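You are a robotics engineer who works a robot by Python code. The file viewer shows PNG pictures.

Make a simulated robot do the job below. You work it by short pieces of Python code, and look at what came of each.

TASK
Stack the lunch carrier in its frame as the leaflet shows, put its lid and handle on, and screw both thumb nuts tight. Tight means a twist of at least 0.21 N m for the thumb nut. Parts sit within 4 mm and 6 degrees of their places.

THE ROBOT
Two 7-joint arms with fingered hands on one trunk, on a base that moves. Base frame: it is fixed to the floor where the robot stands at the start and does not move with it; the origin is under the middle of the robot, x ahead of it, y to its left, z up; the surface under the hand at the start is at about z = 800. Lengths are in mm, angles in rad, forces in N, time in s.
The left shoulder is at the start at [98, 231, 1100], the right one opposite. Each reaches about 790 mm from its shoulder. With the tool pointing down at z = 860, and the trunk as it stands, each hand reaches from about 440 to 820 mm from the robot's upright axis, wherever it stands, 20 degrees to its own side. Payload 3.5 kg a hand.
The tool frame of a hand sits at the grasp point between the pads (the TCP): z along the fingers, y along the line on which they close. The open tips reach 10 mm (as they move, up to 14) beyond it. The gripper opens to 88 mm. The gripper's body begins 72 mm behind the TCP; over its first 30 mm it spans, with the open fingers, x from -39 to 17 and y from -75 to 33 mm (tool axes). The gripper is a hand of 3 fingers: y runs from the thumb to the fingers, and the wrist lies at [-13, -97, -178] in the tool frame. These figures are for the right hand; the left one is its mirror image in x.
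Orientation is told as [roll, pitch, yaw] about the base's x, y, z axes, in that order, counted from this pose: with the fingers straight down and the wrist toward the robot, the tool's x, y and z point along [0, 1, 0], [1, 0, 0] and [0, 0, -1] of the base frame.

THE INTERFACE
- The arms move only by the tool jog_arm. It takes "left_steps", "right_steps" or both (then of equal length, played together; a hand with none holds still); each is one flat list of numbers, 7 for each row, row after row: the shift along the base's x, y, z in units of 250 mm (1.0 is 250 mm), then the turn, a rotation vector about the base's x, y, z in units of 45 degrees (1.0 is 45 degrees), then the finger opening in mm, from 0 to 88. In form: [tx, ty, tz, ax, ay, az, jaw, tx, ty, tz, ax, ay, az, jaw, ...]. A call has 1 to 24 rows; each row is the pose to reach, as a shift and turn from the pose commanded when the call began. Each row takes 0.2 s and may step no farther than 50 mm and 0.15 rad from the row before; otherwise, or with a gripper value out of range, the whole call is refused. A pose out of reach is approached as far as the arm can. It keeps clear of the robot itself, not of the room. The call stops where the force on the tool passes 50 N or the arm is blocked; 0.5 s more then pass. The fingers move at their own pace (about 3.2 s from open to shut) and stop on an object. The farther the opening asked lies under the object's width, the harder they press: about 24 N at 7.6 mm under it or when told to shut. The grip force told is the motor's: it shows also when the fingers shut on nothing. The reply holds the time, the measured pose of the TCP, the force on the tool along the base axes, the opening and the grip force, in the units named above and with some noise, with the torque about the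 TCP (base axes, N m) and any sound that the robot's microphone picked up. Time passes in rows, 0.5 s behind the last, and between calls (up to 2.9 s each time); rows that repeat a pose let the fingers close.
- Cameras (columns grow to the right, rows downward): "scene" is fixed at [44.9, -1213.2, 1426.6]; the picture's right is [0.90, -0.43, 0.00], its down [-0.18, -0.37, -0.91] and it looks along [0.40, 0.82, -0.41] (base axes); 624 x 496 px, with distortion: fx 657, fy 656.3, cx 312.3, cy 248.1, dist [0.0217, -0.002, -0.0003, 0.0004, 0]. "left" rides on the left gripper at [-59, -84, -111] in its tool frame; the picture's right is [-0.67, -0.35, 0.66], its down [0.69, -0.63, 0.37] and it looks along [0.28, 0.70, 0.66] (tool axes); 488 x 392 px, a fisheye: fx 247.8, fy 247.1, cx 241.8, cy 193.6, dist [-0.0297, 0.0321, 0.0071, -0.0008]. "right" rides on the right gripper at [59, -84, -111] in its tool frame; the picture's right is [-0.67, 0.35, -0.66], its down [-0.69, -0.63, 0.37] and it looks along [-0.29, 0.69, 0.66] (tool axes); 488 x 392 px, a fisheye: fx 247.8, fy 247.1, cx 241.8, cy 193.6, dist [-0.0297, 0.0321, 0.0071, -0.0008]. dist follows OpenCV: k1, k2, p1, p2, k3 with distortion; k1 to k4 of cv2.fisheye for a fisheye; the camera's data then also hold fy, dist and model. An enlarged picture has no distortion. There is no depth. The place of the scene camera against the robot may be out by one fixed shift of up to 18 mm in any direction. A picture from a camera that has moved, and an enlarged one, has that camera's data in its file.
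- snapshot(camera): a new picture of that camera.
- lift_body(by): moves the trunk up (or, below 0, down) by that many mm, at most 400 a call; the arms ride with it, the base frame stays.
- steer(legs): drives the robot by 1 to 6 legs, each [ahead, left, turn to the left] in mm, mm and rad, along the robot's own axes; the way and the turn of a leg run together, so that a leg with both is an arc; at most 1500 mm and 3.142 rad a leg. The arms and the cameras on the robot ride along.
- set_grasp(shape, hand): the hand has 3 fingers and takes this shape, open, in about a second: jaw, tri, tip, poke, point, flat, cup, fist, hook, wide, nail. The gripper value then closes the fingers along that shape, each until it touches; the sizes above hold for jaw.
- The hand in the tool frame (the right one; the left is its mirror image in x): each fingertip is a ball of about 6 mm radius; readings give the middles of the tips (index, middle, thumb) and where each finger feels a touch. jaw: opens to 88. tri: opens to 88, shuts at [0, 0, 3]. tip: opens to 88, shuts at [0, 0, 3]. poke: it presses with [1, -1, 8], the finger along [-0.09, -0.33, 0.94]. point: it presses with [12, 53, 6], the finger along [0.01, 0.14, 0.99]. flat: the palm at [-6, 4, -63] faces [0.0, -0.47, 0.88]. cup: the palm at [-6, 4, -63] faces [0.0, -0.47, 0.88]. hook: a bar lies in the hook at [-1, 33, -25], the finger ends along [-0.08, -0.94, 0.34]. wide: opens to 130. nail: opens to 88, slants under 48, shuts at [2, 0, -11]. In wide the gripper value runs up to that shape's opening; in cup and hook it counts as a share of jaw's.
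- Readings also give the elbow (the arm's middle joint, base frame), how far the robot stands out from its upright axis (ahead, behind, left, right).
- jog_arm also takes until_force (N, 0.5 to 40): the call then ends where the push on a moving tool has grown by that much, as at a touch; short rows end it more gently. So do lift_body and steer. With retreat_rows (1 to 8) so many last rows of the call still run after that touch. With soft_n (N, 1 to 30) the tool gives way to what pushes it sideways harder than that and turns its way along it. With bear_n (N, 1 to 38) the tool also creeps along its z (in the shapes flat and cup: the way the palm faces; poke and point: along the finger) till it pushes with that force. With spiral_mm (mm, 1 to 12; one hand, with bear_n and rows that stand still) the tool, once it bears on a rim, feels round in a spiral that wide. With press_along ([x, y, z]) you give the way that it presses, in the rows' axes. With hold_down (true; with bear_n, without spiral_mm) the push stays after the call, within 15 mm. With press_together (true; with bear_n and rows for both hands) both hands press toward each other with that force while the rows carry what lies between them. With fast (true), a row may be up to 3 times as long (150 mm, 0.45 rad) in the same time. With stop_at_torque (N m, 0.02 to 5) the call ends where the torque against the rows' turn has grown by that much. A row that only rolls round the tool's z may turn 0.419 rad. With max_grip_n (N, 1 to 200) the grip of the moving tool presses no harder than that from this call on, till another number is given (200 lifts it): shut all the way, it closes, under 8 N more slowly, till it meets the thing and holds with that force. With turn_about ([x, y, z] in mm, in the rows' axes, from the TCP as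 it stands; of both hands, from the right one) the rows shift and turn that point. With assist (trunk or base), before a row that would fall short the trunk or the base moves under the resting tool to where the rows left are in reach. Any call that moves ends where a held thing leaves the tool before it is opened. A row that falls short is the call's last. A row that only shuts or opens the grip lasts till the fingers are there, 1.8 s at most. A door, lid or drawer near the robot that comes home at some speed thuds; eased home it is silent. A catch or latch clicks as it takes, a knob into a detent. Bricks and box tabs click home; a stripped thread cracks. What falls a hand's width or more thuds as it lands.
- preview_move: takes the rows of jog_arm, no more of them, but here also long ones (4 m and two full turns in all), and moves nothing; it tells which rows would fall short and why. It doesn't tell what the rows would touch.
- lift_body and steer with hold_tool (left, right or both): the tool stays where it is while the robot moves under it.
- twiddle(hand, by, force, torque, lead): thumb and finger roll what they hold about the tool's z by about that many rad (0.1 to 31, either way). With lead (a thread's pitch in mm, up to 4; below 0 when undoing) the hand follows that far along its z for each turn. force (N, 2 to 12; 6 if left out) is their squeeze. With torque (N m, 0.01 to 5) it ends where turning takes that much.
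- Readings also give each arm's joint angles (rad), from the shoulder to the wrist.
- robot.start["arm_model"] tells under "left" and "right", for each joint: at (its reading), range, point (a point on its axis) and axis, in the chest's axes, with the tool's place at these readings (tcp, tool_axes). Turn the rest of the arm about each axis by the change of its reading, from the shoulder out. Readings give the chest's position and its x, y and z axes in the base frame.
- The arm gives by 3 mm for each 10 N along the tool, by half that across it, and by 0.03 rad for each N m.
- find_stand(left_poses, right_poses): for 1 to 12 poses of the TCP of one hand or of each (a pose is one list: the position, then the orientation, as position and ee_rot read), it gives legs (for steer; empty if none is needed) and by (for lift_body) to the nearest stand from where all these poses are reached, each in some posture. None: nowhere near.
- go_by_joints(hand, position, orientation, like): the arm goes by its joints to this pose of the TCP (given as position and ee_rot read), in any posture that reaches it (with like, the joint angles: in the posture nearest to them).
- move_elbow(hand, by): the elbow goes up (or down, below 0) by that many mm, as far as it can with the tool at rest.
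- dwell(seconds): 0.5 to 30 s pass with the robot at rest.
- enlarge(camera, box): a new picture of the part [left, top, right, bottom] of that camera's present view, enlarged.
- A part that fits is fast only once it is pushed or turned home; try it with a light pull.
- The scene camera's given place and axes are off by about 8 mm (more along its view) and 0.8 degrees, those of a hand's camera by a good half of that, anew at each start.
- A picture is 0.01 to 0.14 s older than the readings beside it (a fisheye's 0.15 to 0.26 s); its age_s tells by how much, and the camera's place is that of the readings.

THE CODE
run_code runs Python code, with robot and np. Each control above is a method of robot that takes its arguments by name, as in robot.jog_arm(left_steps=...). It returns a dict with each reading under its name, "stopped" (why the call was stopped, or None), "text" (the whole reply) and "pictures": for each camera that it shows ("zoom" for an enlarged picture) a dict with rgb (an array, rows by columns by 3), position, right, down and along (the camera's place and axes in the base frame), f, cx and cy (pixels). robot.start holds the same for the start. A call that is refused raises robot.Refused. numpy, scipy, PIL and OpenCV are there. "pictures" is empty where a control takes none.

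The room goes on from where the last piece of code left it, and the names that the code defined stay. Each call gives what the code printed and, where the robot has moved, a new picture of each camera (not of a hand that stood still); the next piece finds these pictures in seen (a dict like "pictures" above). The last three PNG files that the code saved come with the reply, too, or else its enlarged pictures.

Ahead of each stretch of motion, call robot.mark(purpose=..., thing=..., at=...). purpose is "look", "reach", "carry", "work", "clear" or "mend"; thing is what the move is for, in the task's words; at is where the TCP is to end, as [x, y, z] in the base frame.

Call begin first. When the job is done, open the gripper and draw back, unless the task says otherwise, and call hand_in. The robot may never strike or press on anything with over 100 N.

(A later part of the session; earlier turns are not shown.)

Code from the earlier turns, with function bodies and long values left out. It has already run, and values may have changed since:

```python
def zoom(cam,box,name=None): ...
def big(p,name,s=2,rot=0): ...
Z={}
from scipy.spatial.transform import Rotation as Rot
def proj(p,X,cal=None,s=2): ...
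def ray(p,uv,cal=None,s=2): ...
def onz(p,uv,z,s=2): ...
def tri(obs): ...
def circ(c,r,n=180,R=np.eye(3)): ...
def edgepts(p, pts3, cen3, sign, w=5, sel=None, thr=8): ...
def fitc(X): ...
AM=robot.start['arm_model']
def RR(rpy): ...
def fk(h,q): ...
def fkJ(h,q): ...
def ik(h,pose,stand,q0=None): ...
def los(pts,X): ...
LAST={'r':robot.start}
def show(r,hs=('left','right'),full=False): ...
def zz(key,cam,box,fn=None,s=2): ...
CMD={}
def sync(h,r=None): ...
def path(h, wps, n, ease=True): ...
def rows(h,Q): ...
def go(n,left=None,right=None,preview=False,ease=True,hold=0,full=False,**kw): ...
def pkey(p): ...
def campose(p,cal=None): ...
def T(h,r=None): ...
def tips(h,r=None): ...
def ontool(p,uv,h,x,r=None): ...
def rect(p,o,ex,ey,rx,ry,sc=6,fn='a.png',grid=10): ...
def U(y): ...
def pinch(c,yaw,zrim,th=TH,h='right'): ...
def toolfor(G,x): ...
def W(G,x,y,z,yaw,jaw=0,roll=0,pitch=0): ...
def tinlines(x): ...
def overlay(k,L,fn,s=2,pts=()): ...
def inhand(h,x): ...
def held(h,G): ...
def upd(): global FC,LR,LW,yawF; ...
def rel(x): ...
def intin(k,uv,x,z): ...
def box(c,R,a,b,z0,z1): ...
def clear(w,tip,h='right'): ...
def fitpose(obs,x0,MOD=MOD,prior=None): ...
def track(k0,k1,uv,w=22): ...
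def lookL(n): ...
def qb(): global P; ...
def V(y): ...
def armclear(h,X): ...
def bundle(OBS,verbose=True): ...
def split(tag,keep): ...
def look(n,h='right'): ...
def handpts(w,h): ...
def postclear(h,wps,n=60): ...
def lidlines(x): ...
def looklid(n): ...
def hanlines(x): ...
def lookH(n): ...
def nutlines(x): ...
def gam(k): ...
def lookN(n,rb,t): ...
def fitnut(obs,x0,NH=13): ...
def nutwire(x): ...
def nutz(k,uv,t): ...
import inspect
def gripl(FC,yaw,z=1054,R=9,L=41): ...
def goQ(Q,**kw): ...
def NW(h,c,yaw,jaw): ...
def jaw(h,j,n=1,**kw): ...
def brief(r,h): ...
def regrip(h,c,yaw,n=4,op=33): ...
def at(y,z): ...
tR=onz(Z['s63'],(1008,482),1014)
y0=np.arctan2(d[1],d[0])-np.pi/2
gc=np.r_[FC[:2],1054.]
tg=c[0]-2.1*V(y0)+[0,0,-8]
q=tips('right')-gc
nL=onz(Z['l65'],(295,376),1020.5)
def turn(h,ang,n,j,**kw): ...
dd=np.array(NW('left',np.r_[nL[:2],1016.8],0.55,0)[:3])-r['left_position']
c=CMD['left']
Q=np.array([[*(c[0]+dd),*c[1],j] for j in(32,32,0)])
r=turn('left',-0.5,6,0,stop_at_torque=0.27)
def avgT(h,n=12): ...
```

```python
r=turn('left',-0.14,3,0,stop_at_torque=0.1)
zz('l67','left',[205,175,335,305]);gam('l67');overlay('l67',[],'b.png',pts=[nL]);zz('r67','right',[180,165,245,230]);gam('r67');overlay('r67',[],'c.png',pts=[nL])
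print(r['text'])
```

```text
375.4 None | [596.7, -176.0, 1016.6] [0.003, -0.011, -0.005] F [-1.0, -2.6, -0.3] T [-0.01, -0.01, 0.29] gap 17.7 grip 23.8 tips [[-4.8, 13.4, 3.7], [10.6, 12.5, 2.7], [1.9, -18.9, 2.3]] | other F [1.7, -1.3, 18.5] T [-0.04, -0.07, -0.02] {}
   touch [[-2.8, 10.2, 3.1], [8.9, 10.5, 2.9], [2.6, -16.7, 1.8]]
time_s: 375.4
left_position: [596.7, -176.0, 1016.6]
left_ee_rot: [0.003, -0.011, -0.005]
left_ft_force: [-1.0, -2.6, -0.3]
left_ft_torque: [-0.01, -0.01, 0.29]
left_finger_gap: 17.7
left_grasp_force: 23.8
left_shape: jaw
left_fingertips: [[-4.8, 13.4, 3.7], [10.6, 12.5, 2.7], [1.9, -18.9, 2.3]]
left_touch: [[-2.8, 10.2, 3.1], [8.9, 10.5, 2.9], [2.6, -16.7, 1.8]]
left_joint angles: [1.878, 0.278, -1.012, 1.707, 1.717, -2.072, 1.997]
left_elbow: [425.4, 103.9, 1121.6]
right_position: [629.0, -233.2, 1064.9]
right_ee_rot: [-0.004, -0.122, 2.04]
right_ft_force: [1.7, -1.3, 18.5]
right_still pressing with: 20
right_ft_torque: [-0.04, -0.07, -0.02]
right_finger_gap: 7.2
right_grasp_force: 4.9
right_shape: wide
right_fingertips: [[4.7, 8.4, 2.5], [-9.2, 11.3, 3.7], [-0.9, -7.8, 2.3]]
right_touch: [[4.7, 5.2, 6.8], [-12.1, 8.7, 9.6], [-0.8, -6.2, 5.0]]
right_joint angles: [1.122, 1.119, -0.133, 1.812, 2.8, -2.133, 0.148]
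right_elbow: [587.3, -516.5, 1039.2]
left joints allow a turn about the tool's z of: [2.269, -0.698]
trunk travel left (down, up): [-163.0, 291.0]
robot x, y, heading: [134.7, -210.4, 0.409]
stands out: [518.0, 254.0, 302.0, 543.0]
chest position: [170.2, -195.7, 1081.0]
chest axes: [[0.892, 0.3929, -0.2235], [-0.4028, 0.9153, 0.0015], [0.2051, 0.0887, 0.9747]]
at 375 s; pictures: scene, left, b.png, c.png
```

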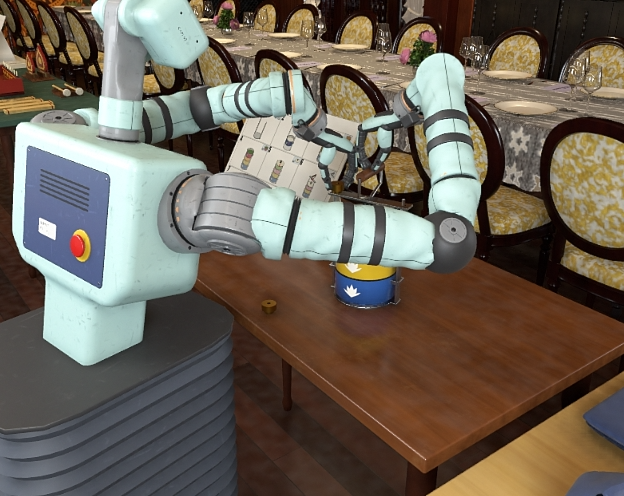

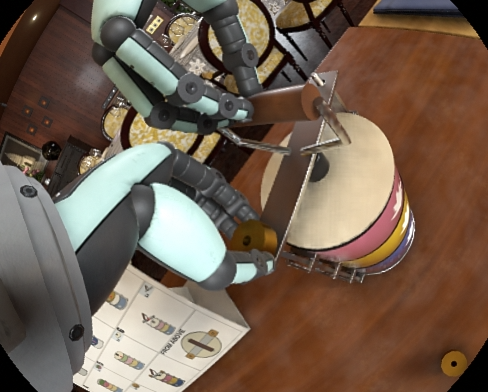

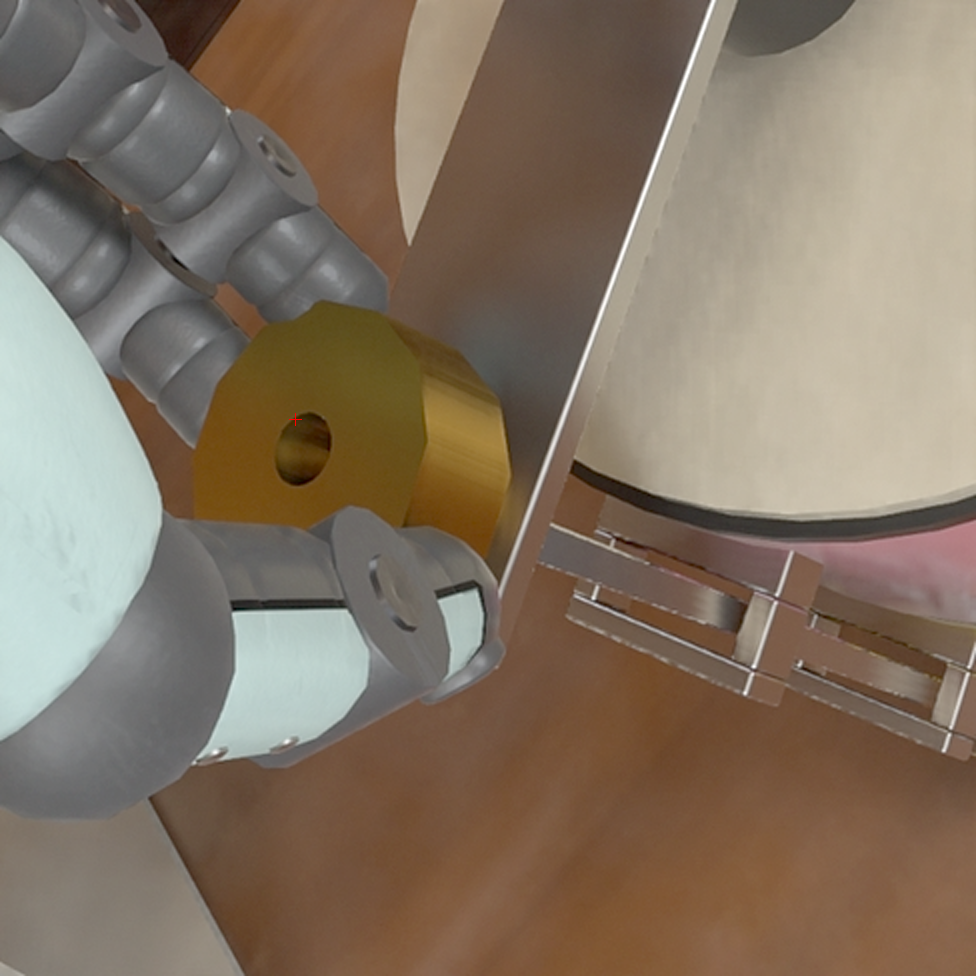

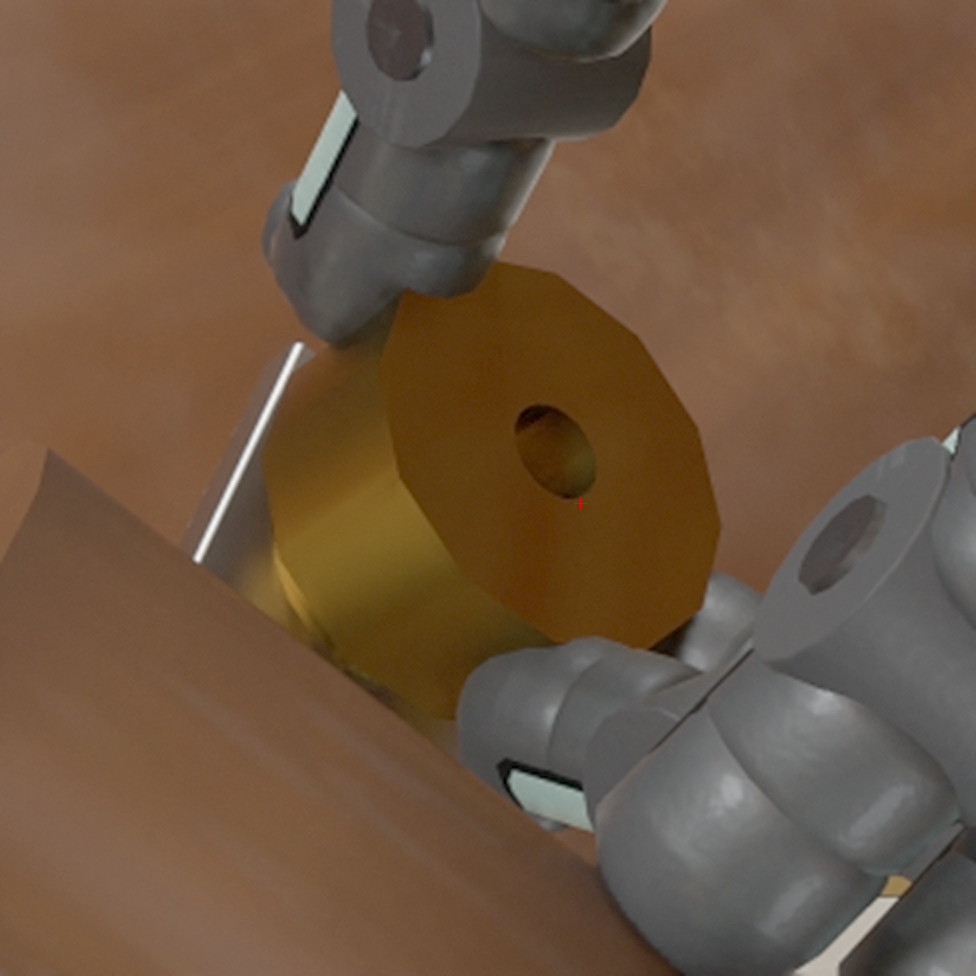

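```python
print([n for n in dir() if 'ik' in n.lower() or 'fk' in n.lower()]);print([j['range'] for j in robot.start['arm_model']['right']['joints']] if 'joints' in robot.start['arm_model']['right'] else robot.start['arm_model']['right'].keys())
zz('l68','left',[290,50,350,110]);gam('l68');overlay('l68',[],'a.png',pts=[tR]);zz('r68','right',[125,310,185,370]);gam('r68');overlay('r68',[],'b.png',pts=[tR])
nL=tri([('l67',(303,448)),('r67',(555,451))]);print(nL,onz(Z['l67'],(303,448),1020.5),onz(Z['r67'],(555,451),1020.5))
sync('right');CMD['right'][2]=5
for yw in(0.9,1.3):print(robot.find_stand(right_poses=[[434,-215.7,817,0,0,yw],[434,-215.7,860,0,0,yw]])['text'])
print(robot.start['chest position'],robot.start['chest axes'],robot.start['trunk travel left (down, up)']);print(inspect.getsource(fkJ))
```

```text
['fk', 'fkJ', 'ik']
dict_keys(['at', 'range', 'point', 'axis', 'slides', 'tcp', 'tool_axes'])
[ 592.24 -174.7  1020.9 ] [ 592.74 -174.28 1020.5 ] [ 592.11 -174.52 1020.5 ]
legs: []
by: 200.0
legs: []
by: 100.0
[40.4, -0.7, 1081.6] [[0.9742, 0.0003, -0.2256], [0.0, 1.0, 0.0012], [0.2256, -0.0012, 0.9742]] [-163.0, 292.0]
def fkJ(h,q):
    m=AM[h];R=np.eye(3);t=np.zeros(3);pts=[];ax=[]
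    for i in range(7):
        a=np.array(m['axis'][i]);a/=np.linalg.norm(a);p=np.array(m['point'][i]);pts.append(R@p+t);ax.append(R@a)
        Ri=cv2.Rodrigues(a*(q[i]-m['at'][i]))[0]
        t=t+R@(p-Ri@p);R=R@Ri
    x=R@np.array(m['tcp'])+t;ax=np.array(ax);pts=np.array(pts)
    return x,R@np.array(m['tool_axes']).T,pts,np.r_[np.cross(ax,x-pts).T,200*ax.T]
at 375 s; pictures: scene, a.png, b.png
```

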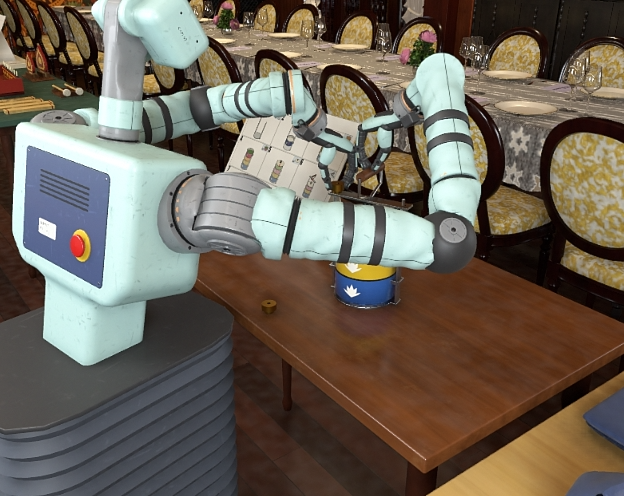

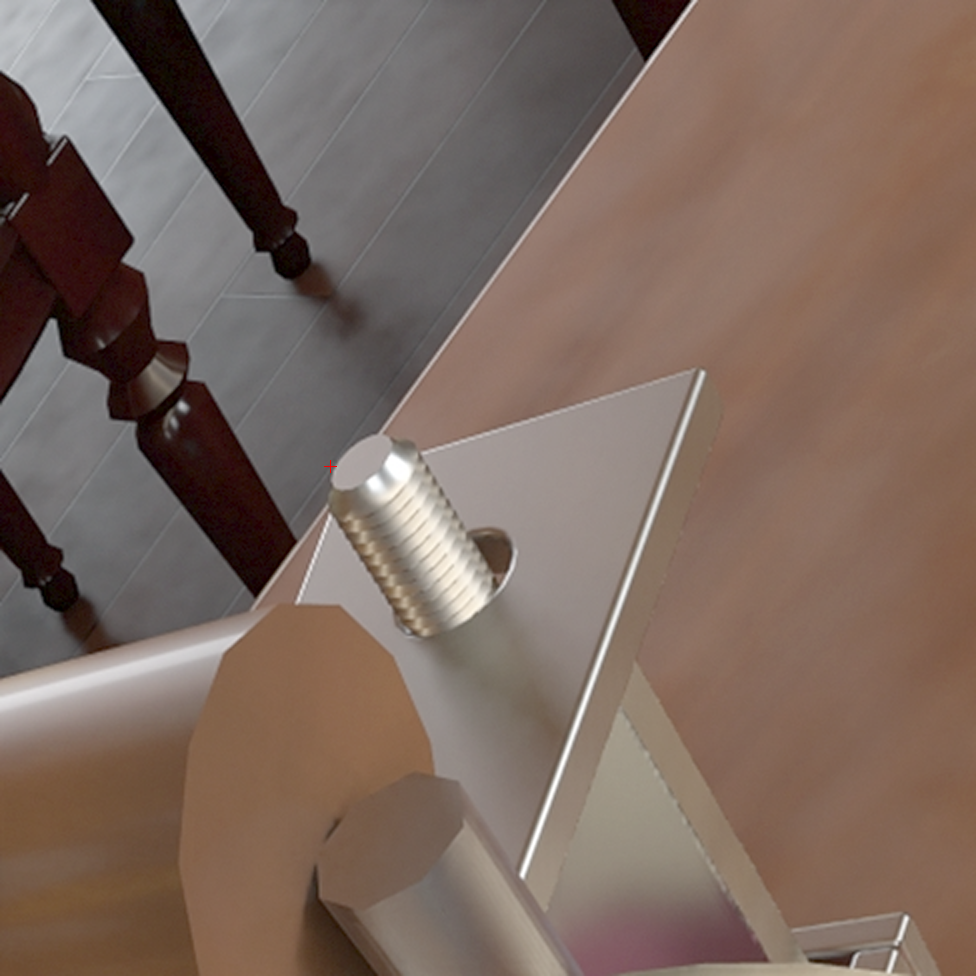

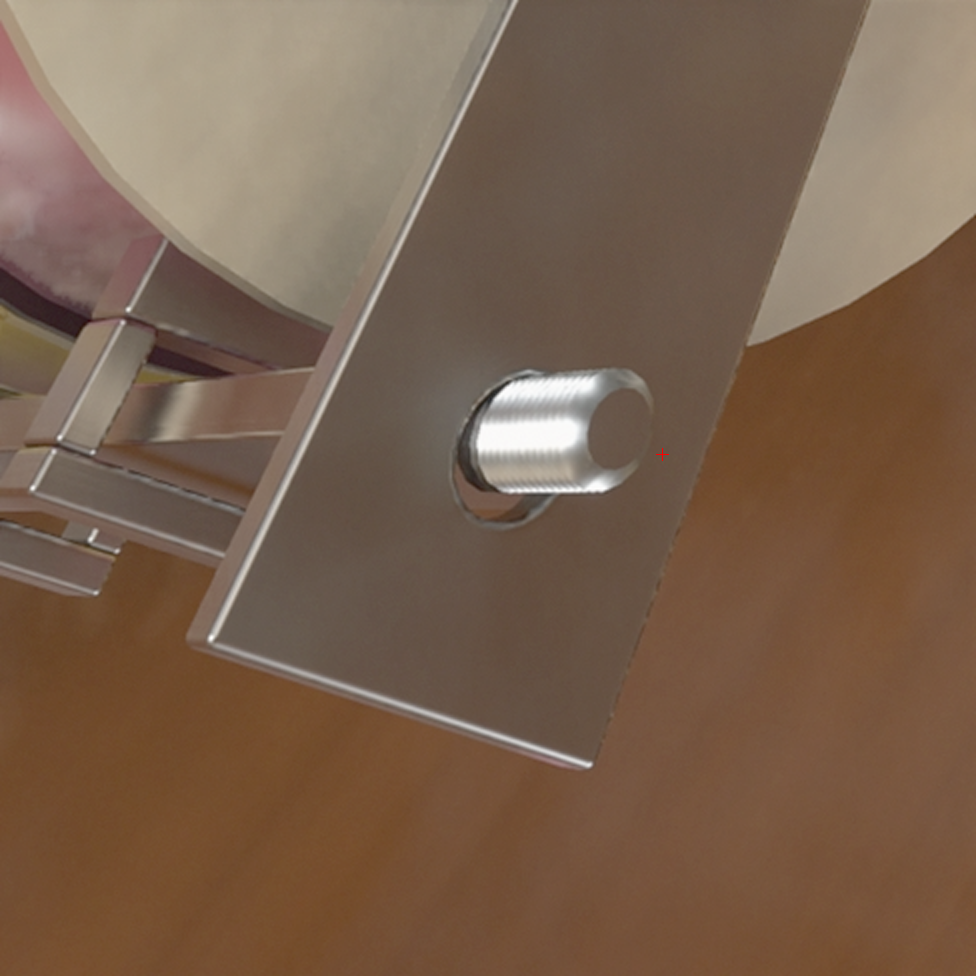

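```python
tR=tri([('l68',(361,462)),('r68',(619,429))]);print(tR,onz(Z['l68'],(361,462),1014),onz(Z['r68'],(619,429),1014))
tR=(onz(Z['l68'],(361,462),1014)+onz(Z['r68'],(619,429),1014))/2
FC=(nL+tR)/2;d=nL-tR;y0=np.arctan2(d[1],d[0])-np.pi/2;print(FC,y0,np.linalg.norm(d[:2]))
print(AM['right']['range'],AM['left']['range'])
```

```text
[ 669.6  -286.16 1013.89] [ 669.91 -285.92 1014.  ] [ 669.3  -286.56 1014.  ]
[ 630.92 -230.47 1017.45] 0.6064663567344795 135.74028613805064
[[-1.15192, 2.96706], [-0.40143, 2.56563], [-2.56563, 2.56563], [0.03491, 2.51327], [-2.86234, 2.86234], [-2.86234, 2.86234], [-3.00197, 3.00197]] [[-1.15192, 2.96706], [-0.40143, 2.56563], [-2.56563, 2.56563], [0.03491, 2.51327], [-2.86234, 2.86234], [-2.86234, 2.86234], [-3.00197, 3.00197]]
at 375 s; pictures: none, as the robot has not moved
```

```python
r=LAST['r'];gc=np.r_[FC[:2],1054.]-1.0*V(y0)
def follow(h,seq,q):
    out=[]
    for (a,la),(b,lb) in zip(seq[:-1],seq[1:]):
        m=0
        for t in np.linspace(0,1,8)[1:]:
            q,n,pts=ik(h,np.array(a)*(1-t)+np.array(b)*t,[134.7,-210.4,0.409,la*(1-t)+lb*t],q);m=max(m,n)
        print('  ',np.round(b,2),'err',round(m,1),'q',np.round(q,2),'elb',np.round(pts[3]))
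for L,yw in((130,1.3),(170,1.3),(200,1.1)):
    print(L,yw)
    a=[*r['right_position'],*r['right_ee_rot']];b=[610,-350,1085,0,0,1.4]
    follow('right',[(a,0),(b,0),(b,L),([500,-290,960,0,0,yw],L),([434,-216,860,0,0,yw],L),([434,-216,817,0,0,yw],L),([500,-290,960,0,0,yw],L),([669,-286,1040,0,0,.9],L),([669,-286,1017,0,0,.5],L)],r['right_joint angles'])
    a=[*r['left_position'],*r['left_ee_rot']];b=[631,-230,1080,0,-.1,y0-np.pi/2]
    follow('left',[(a,0),(b,0),(b,L)],r['left_joint angles'])
```

```text
130 1.3
   [ 610.  -350.  1085.     0.     0.     1.4] err 0.0 q [ 0.56  1.48  0.44  2.05  2.71 -2.01  0.49] elb [ 498. -632. 1071.]
   [ 610.  -350.  1085.     0.     0.     1.4] err 0.0 q [ 0.32  1.1   0.47  2.23  2.38 -2.05  0.41] elb [ 468. -620. 1079.]
   [ 500.  -290.   960.     0.     0.     1.3] err 62.6 q [-0.01  0.75  0.16  2.48  1.69 -1.87  0.47] elb [ 360. -600.  985.]
   [ 434.  -216.   860.     0.     0.     1.3] err 69.1 q [-0.2   0.24 -0.31  2.48  0.98 -1.8   0.12] elb [ 231. -499.  926.]
   [ 434.  -216.   817.     0.     0.     1.3] err 20.4 q [-0.28  0.16 -0.29  2.42  0.89 -1.63 -0.12] elb [ 200. -486.  931.]
   [ 500.  -290.   960.     0.     0.     1.3] err 60.6 q [ 0.01  0.62  0.19  2.48  1.75 -2.04  0.49] elb [ 350. -573.  961.]
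   [ 669.  -286.  1040.     0.     0.     0.9] err 42.9 q [ 0.51  0.93  0.14  2.23  1.78 -2.    0.85] elb [ 501. -563. 1041.]
   [ 669.  -286.  1017.     0.     0.     0.5] err 0.0 q [ 0.49  0.94  0.01  2.32  1.52 -2.07  1.32] elb [ 496. -566. 1038.]
   [ 631.   -230.   1080.      0.     -0.1    -0.96] err 0.0 q [ 1.79  0.09 -0.61  1.32  1.76 -1.75  0.61] elb [ 435.   64. 1087.]
   [ 631.   -230.   1080.      0.     -0.1    -0.96] err 0.0 q [ 1.48  0.06 -0.74  1.45  1.5  -1.59  0.51] elb [ 418.   75. 1122.]
170 1.3
   [ 610.  -350.  1085.     0.     0.     1.4] err 0.0 q [ 0.56  1.48  0.44  2.05  2.71 -2.01  0.49] elb [ 498. -632. 1071.]
   [ 610.  -350.  1085.     0.     0.     1.4] err 0.0 q [ 0.26  0.98  0.44  2.25  2.27 -2.07  0.34] elb [ 450. -610. 1084.]
   [ 500.  -290.   960.     0.     0.     1.3] err 38.3 q [-0.08  0.51  0.12  2.48  1.58 -1.95  0.28] elb [ 311. -561.  988.]
   [ 434.  -216.   860.     0.     0.     1.3] err 38.0 q [-0.29  0.13 -0.27  2.43  0.9  -1.66 -0.14] elb [ 195. -478.  971.]
   [ 434.  -216.   817.     0.     0.     1.3] err 0.1 q [-0.31  0.14 -0.28  2.29  0.84 -1.47 -0.28] elb [ 189. -482.  974.]
   [ 500.  -290.   960.     0.     0.     1.3] err 38.5 q [-0.08  0.53  0.12  2.48  1.57 -1.93  0.28] elb [ 313. -565.  990.]
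   [ 669.  -286.  1040.     0.     0.     0.9] err 24.5 q [ 0.43  0.81  0.14  2.22  1.65 -1.98  0.74] elb [ 476. -551. 1047.]
   [ 669.  -286.  1017.     0.     0.     0.5] err 0.0 q [ 0.4   0.76  0.03  2.3   1.35 -2.06  1.17] elb [ 465. -544. 1032.]
   [ 631.   -230.   1080.      0.     -0.1    -0.96] err 0.0 q [ 1.79  0.09 -0.61  1.32  1.76 -1.75  0.61] elb [ 435.   64. 1087.]
   [ 631.   -230.   1080.      0.     -0.1    -0.96] err 0.0 q [ 1.39  0.05 -0.78  1.45  1.42 -1.52  0.45] elb [ 408.   76. 1136.]
200 1.1
   [ 610.  -350.  1085.     0.     0.     1.4] err 0.0 q [ 0.56  1.48  0.44  2.05  2.71 -2.01  0.49] elb [ 498. -632. 1071.]
   [ 610.  -350.  1085.     0.     0.     1.4] err 0.0 q [ 0.22  0.88  0.42  2.25  2.19 -2.09  0.28] elb [ 435. -599. 1089.]
   [ 500.  -290.   960.     0.     0.     1.1] err 36.2 q [-0.17  0.32  0.09  2.48  1.3  -1.9   0.23] elb [ 256. -524. 1001.]
   [ 434.  -216.   860.     0.     0.     1.1] err 31.1 q [-0.38  0.05 -0.3   2.35  0.66 -1.43 -0.16] elb [ 161. -463. 1012.]
   [ 434.  -216.   817.     0.     0.     1.1] err 0.1 q [-0.38  0.07 -0.3   2.21  0.62 -1.24 -0.25] elb [ 164. -470. 1012.]
   [ 500.  -290.   960.     0.     0.     1.1] err 36.3 q [-0.17  0.35  0.08  2.48  1.29 -1.88  0.24] elb [ 260. -531. 1004.]
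   [ 669.  -286.  1040.     0.     0.     0.9] err 22.5 q [ 0.39  0.65  0.18  2.2   1.55 -2.03  0.64] elb [ 453. -525. 1042.]
   [ 669.  -286.  1017.     0.     0.     0.5] err 0.0 q [ 0.34  0.55  0.09  2.27  1.21 -2.08  0.99] elb [ 431. -507. 1021.]
   [ 631.   -230.   1080.      0.     -0.1    -0.96] err 0.0 q [ 1.79  0.09 -0.61  1.32  1.76 -1.75  0.61] elb [ 435.   64. 1087.]
   [ 631.   -230.   1080.      0.     -0.1    -0.96] err 0.0 q [ 1.33  0.04 -0.81  1.44  1.36 -1.47  0.4 ] elb [ 400.   75. 1148.]
at 375 s; pictures: none, as the robot has not moved
```

```python
n1=np.array([434.0,-215.7,819.4])
c=CMD['left'];q0=np.r_[c[0],c[1],38];CMD['left'][2]=38
wl=[[590,-176,1036,0,0,-0.05,40],[530,-178,1025,0,0,-0.3,42],[450,-208,905,0,0,-0.72,42],NW('left',np.r_[n1[:2],845],-0.8,42)]
Ql=np.vstack([q0,path('left',wl,19)])
c=CMD['right'];q0=np.r_[c[0],c[1],5]
wr=[[636,-244,1085,0,-0.1,1.98,10],[700,-335,1078,0,0,1.5,35],[738,-388,1050,0,0,1.2,45]]
Qr=np.vstack([q0,q0,q0,q0,path('right',wr,16)])
pv=robot.preview_move(left_steps=rows('left',Ql),right_steps=rows('right',Qr))['text'];print(pv)
if 'every row is in reach' in pv:
    robot.mark(purpose='reach',thing='thumb nut',at=[434.,-215.7,817.])
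    r=goQ({'left':Ql,'right':Qr})
    zz('l69','left',[225,185,355,315]);gam('l69');overlay('l69',[],'a.png',pts=[n1]);zz('s69','scene',[325,150,425,250],'b.png')
```

```text
every row is in reach
left fingertips at the last pose, as now bent (base frame): [[439.0, -228.0, 842.0], [450.0, -217.0, 842.0], [422.0, -201.0, 843.0]]
right fingertips at the last pose, as now bent (base frame): [[739.0, -377.0, 1039.0], [753.0, -380.0, 1038.0], [738.0, -394.0, 1040.0]]
t 380.9 stopped: None
left [433.9, -215.6, 845.9] [-0.005, 0.005, -0.802] F [0.2, -0.5, 0.3] T [-0.03, 0.01, 0.0] gap 41.1 grip 0.0 tips [[-4.7, 27.4, 3.2], [9.6, 26.5, 3.3], [1.0, -28.5, 2.5]] elbow [371.8, 132.8, 927.0] q [1.25, 0.239, -1.175, 2.227, 1.267, -1.827, 1.356]
right [741.2, -386.4, 1043.5] [0.007, -0.002, 1.199] F [-0.6, -0.4, 0.5] T [0.02, 0.04, -0.01] gap 42.7 grip 0.2 tips [[5.5, 27.9, 3.2], [-10.2, 27.6, 4.0], [0.3, -28.9, 2.5]] elbow [522.3, -609.7, 1052.8] q [0.705, 1.398, 0.194, 1.667, 2.426, -1.997, 0.281]
left joints allow a turn about the tool's z of : [2.618, -0.873]
right joints allow a turn about the tool's z of : [2.094, -0.524]
at 381 s; pictures: scene, right, left, a.png, b.png
```

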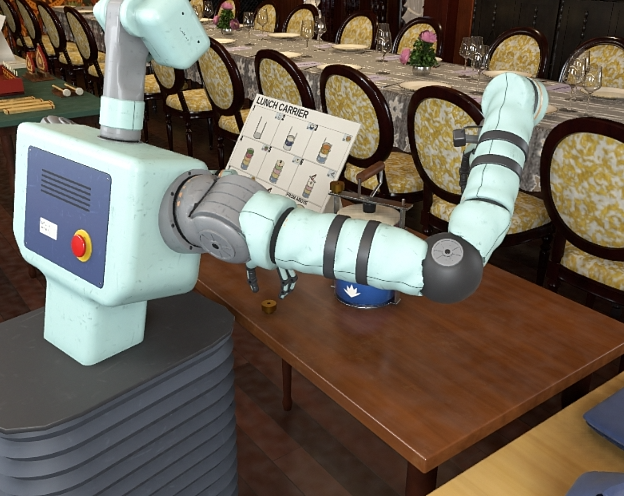

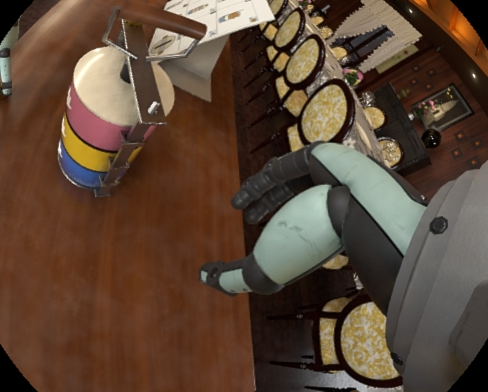

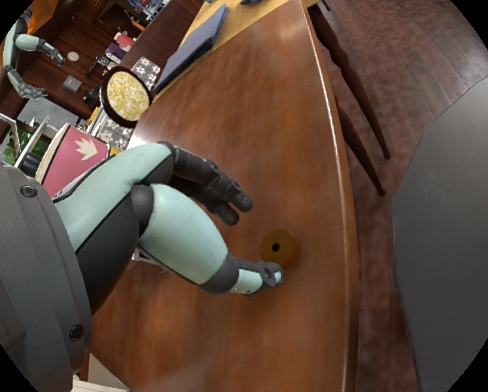

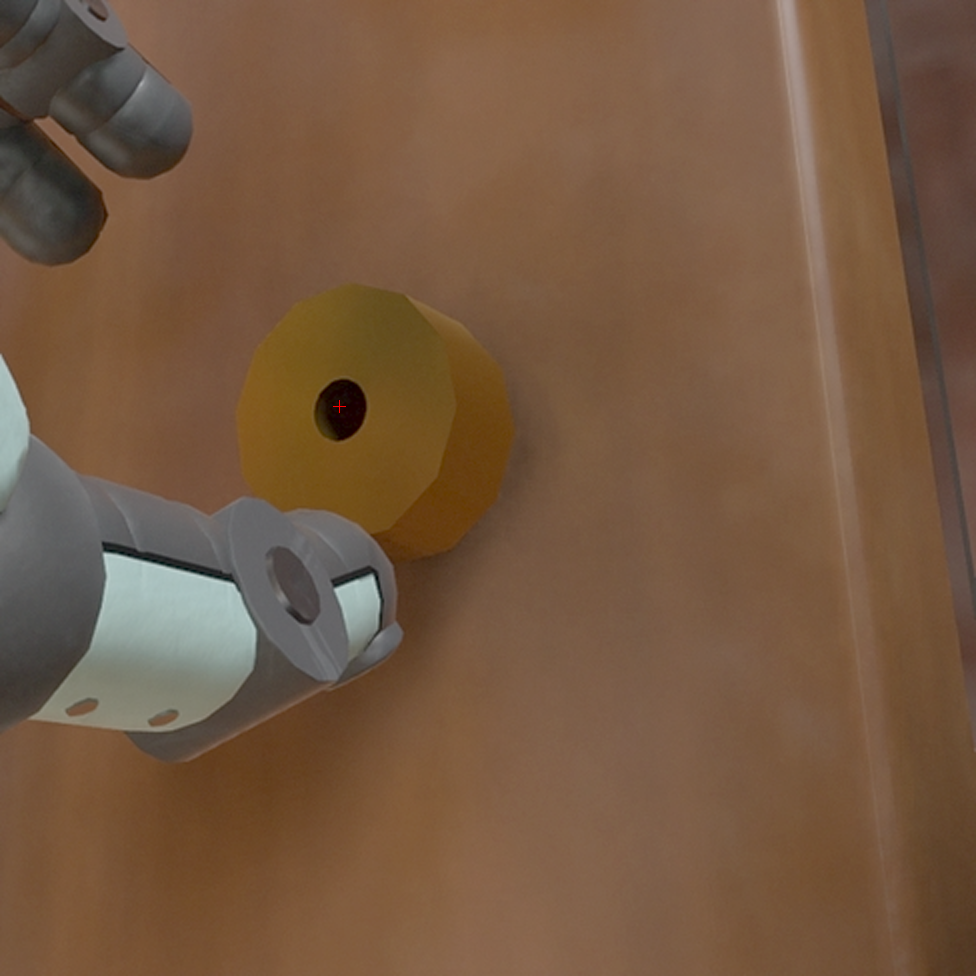

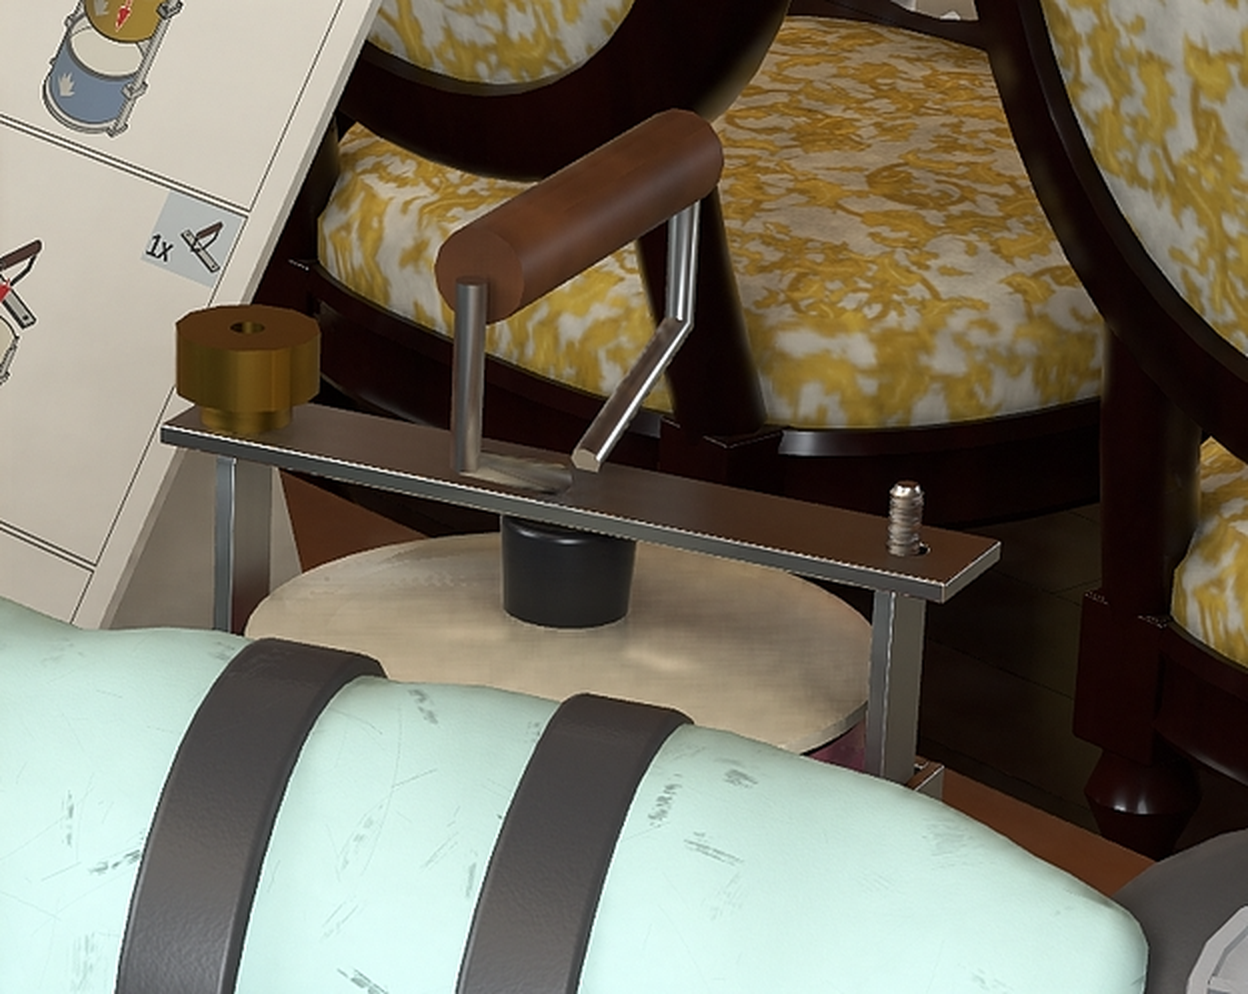

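```python
sync('right')
w=np.array(NW('left',np.r_[n1[:2],816.2],-0.8,36));w[:3]-=[0.8,0.9,0.7]
r=go(4,left=[w])
r=jaw('left',0,2,max_grip_n=8);brief(r,'left');print(r.get('left_touch'))
zz('l70','left',[205,175,335,305]);gam('l70');overlay('l70',[],'a.png',pts=[n1]);zz('s70','scene',[250,285,290,325],'b.png');zz('r70','right',[125,70,185,130]);gam('r70');overlay('r70',[],'c.png',pts=[tR])
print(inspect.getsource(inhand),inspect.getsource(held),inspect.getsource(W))
```

```text
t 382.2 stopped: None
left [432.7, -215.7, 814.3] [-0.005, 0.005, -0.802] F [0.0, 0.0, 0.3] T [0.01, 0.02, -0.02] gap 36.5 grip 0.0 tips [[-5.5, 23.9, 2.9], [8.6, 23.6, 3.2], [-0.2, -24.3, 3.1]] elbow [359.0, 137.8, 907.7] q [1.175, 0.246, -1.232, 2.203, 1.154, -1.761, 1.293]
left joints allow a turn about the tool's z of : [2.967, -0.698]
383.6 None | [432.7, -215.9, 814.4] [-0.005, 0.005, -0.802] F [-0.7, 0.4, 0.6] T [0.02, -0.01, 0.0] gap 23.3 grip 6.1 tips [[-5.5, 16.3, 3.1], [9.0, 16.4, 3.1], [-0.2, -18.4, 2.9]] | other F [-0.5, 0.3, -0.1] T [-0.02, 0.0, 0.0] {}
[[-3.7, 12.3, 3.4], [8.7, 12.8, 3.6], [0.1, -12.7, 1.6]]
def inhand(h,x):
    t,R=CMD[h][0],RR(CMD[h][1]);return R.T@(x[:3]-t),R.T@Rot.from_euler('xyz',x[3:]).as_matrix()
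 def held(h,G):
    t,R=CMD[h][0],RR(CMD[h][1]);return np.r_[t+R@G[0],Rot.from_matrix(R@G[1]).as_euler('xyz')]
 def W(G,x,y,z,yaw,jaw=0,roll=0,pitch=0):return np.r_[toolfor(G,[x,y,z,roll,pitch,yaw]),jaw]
at 384 s; pictures: scene, left, a.png, b.png, c.png
```

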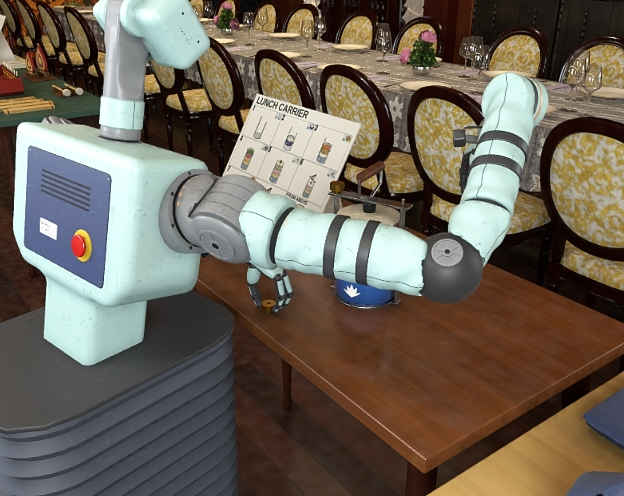

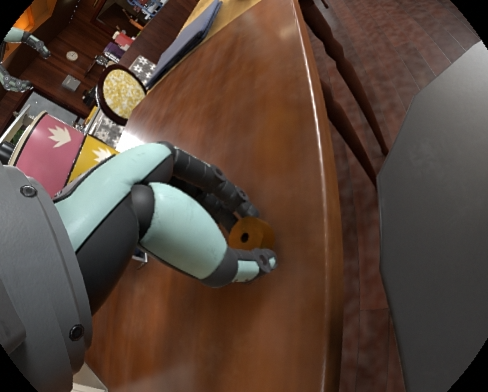

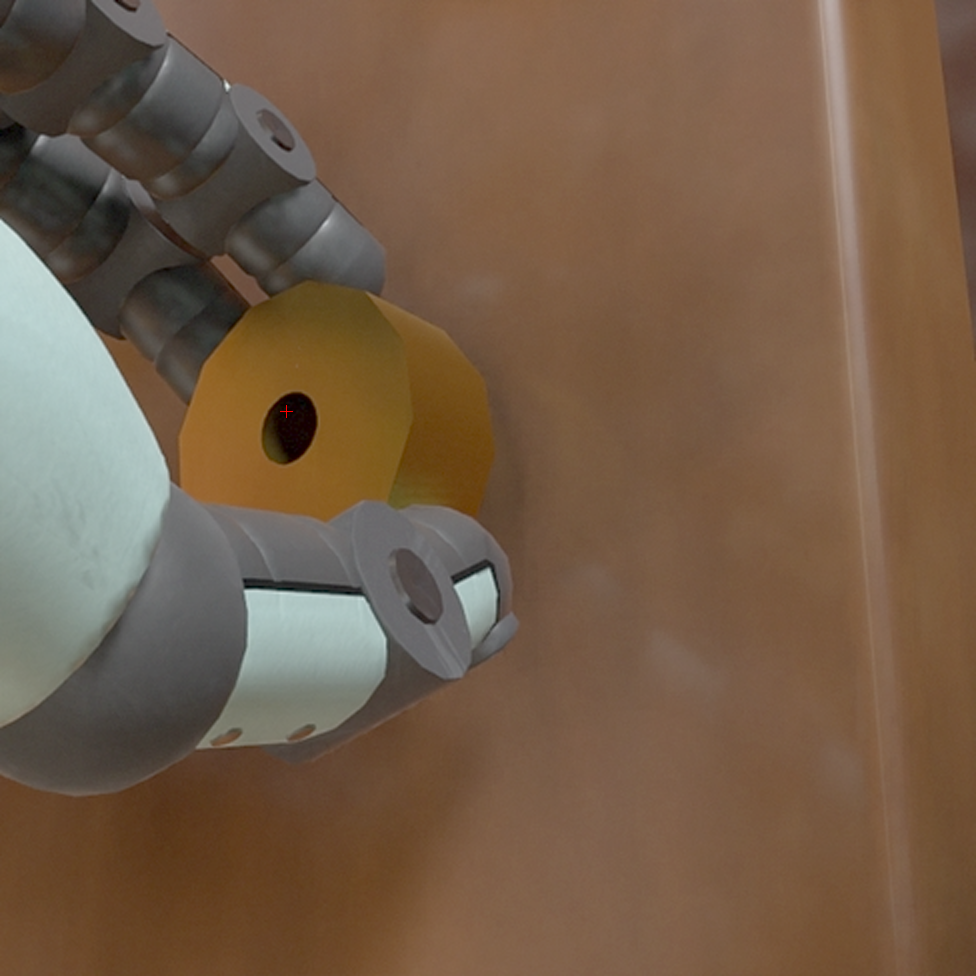

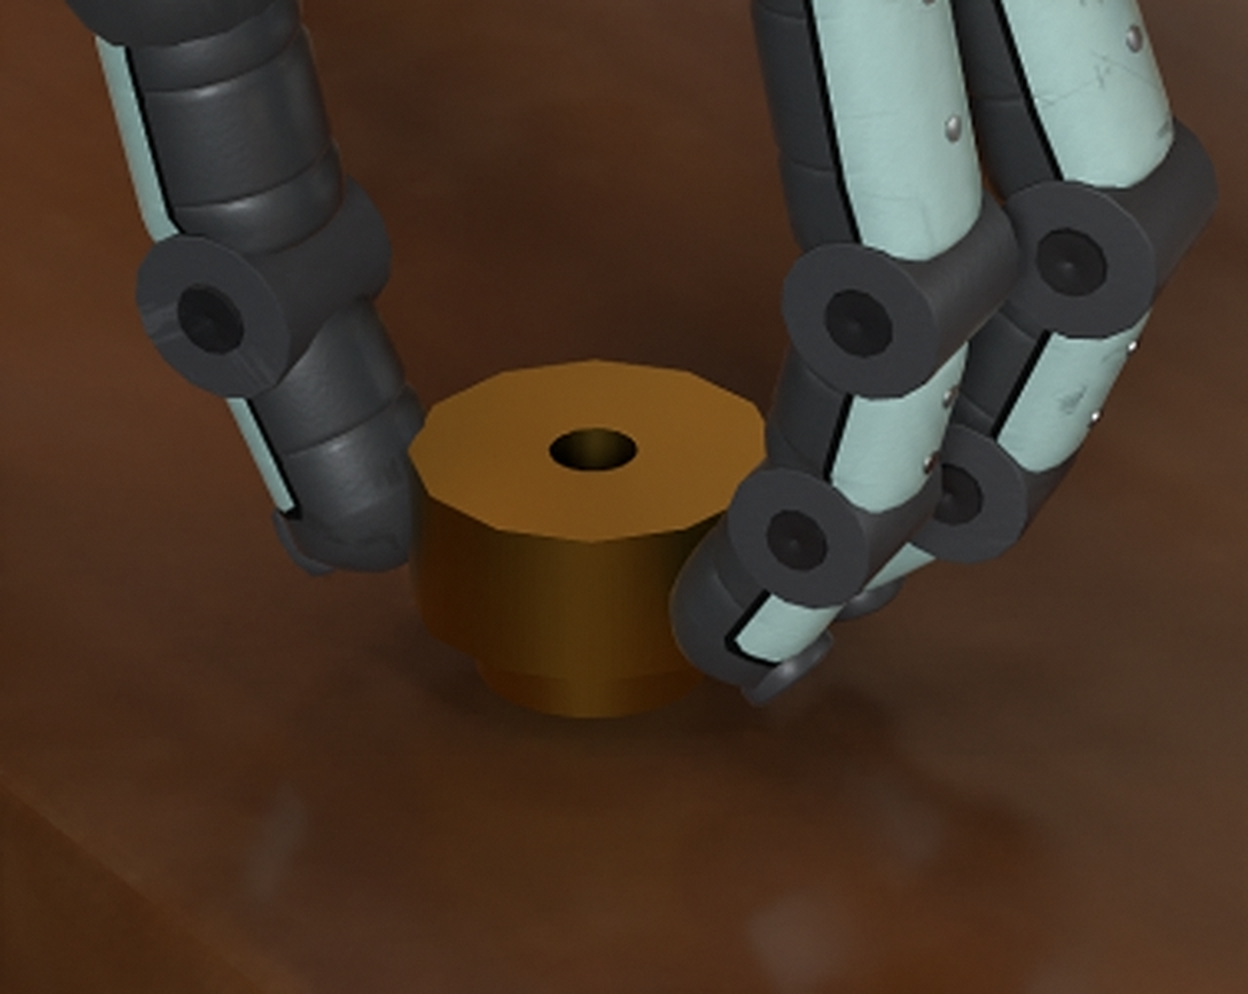

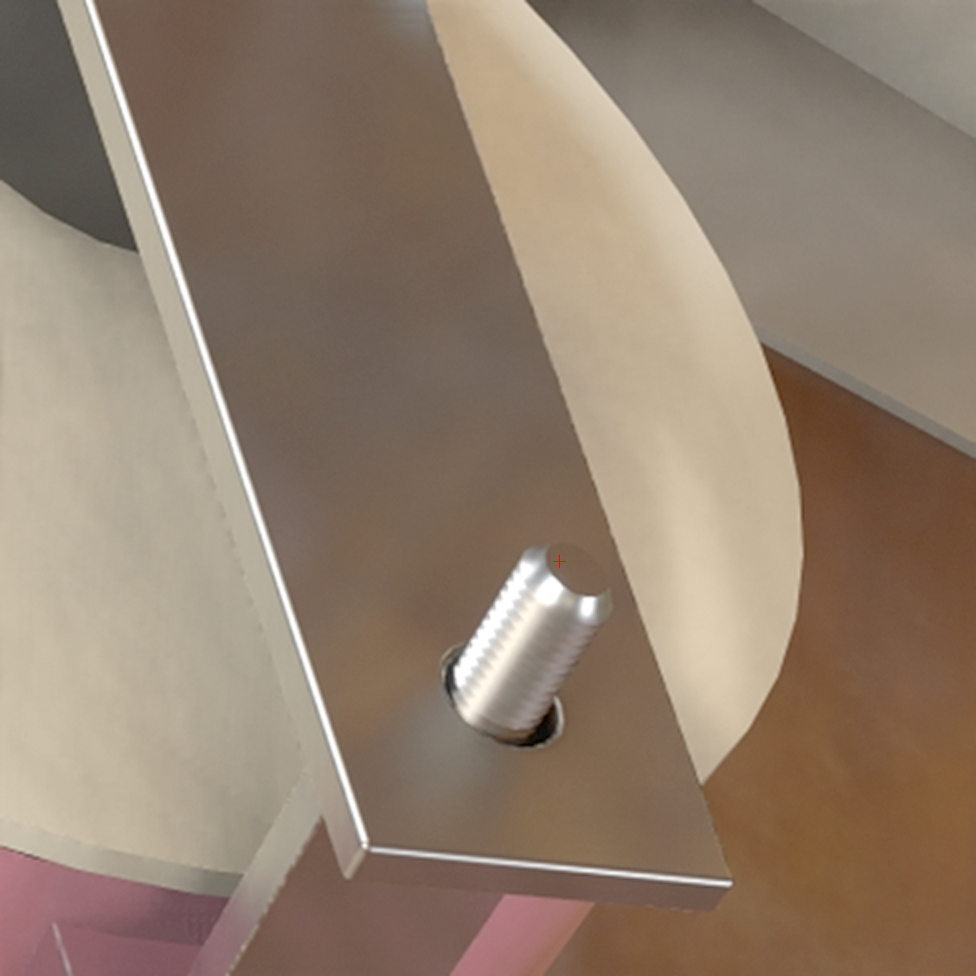

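```python
x=np.r_[onz(Z['l70'],(289,428),819.4),0,0,-0.8];print(x)
def inhandM(h,x):
    r=LAST['r'];t,R=np.array(r[h+'_position']),RR(np.array(r[h+'_ee_rot']));return R.T@(x[:3]-t),R.T@Rot.from_euler('xyz',x[3:]).as_matrix()
def heldM(h,G):
    r=LAST['r'];t,R=np.array(r[h+'_position']),RR(np.array(r[h+'_ee_rot']));return np.r_[t+R@G[0],Rot.from_matrix(R@G[1]).as_euler('xyz')]
G=inhandM('left',x);print(G[0])
print(onz(Z['r70'],(577,569),1014),onz(Z['s69'],(906,484),1014))
tR=np.array([670.2,-286.2,1014.])
wl=[W(G,440,-224,860,-0.78),W(G,490,-280,965,-0.65),W(G,590,-325,1050,-0.4),W(G,655,-300,1055,-0.22),W(G,*tR[:2],1039,-0.2)]
Ql=path('left',wl,20);pv=robot.preview_move(left_steps=rows('left',Ql))['text'];print(pv)
if 'every row is in reach' in pv:
    robot.mark(purpose='carry',thing='thumb nut',at=[670.,-287.,1020.])
    r=goQ({'left':np.vstack([Ql,Ql[-1]])})
    zz('l71','left',[205,175,335,305]);gam('l71');zz('r71','right',[130,55,200,125]);gam('r71');zz('s71','scene',[380,168,420,208]);gam('s71')
    x=heldM('left',G);print(x)
    for k,f in(('l71','a.png'),('r71','b.png'),('s71','c.png')):overlay(k,[],f,pts=[tR,x[:3]])
```

```text
[ 433.21 -214.18  819.4     0.      0.     -0.8 ]
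[ 1.53 -0.91 -5.  ]
[ 670.7  -285.92 1014.  ] [ 671.19 -285.69 1014.  ]
left hand would fall short: row 13, 14, 15, 16, 17, 18, 19, 20 (row 13: the arm would meet the robot's body; short by 21.0 mm and 0.052 rad; no clear posture reaches the last pose from here; it does with the base -71.0 mm ahead and -71.0 to the left; it does with the tool turned by [-0.052, -0.262, 0.0] rad about the base axes; with assist the robot looks for a place from which the rows are in reach)
left fingertips at the last pose, as now bent (base frame): [[685.0, -295.0, 1031.0], [689.0, -282.0, 1031.0], [653.0, -284.0, 1032.0]]
at 384 s; pictures: scene
```

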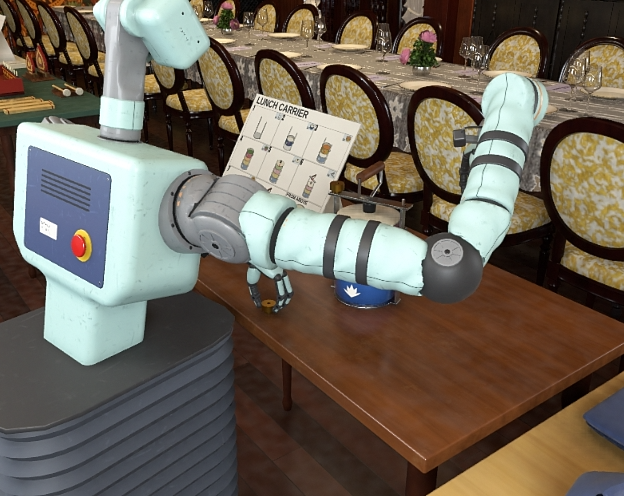

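```python
for yw in(-0.55,-0.75,-0.96):
    wl=[W(G,442,-222,860,-0.8),W(G,510,-265,975,-0.8),W(G,610,-303,1050,(yw-0.9)/2),W(G,658,-295,1053,yw),W(G,*tR[:2],1039,yw),W(G,*tR[:2],1022,yw)]
    Ql=path('left',wl,22);print(yw,robot.preview_move(left_steps=rows('left',Ql))['text'])
```

```text
-0.55 left hand would fall short: row 17, 18, 19, 20, 21, 22 (row 17: the arm would meet the robot's body; short by 18.0 mm and 0.087 rad; the last pose is in reach with the trunk moved by 50.0 mm; with assist the robot looks for a place from which the rows are in reach)
left fingertips at the last pose, as now bent (base frame): [[681.0, -300.0, 1014.0], [689.0, -289.0, 1014.0], [655.0, -278.0, 1015.0]]
-0.75 left hand would fall short: row 17, 18, 19, 20, 21, 22 (row 17: the arm would meet the robot's body; short by 8.0 mm and 0.017 rad; the last pose is in reach with the trunk moved by 50.0 mm; with assist the robot looks for a place from which the rows are in reach)
left fingertips at the last pose, as now bent (base frame): [[678.0, -302.0, 1014.0], [688.0, -292.0, 1014.0], [657.0, -275.0, 1015.0]]
-0.96 left hand would fall short: row 17, 18, 19, 20, 21, 22 (row 17: the arm would meet the robot's body; short by 9.0 mm and 0.0 rad; no clear posture reaches the last pose from here; it does with the base 100.0 mm ahead and 0.0 to the left; it does with the tool turned by [-0.052, -0.262, 0.0] rad about the base axes; with assist the robot looks for a place from which the rows are in reach)
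left fingertips at the last pose, as now bent (base frame): [[675.0, -303.0, 1014.0], [687.0, -296.0, 1014.0], [659.0, -272.0, 1015.0]]
at 384 s; pictures: scene
```

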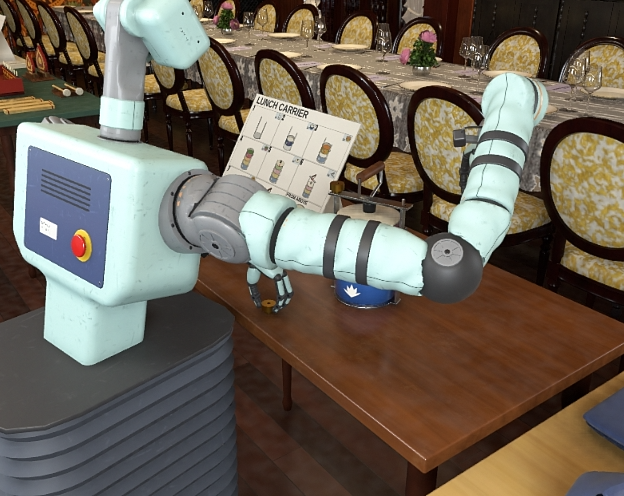

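```python
yw=-0.65
wl=[W(G,442,-222,860,-0.8),W(G,510,-265,975,-0.8),W(G,610,-303,1050,(yw-0.9)/2),W(G,658,-295,1053,yw),W(G,*tR[:2],1039,yw),W(G,*tR[:2],1022,yw)]
Ql=path('left',wl,22);Qr=path('right',[[760,-500,1000,0,0,1.0,45]],8);Qr=np.vstack([Qr]+[Qr[-1]]*14)
print('right away:',robot.preview_move(left_steps=rows('left',Ql),right_steps=rows('right',Qr))['text'].split('\n')[0])
B=np.array([134.7,-210.4,0])
for a in(0.1,0.17,0.25):
    Rz=Rot.from_euler('z',a).as_matrix();w2=[np.r_[Rz@(w[:3]-B)+B,w[3],w[4],w[5]+a,w[6]] for w in wl]
    print(a,robot.preview_move(left_steps=rows('left',path('left',w2,22)))['text'].split('\n')[0])
for dz in(50,100):
    w2=[w-np.array([0,0,dz,0,0,0,0]) for w in wl]
    print('lift',dz,robot.preview_move(left_steps=rows('left',path('left',w2,22)))['text'].split('\n')[0])
```

```text
right away: left hand would fall short: row 17, 18, 19, 20, 21, 22 (row 17: the arm would meet the robot's body; short by 15.0 mm and 0.052 rad; the last pose is in reach with the trunk moved by 50.0 mm; with assist the robot looks for a place from which the rows are in reach)
0.1 every row is in reach
0.17 every row is in reach
0.25 every row is in reach
lift 50 every row is in reach
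lift 100 every row is in reach
at 384 s; pictures: scene
```

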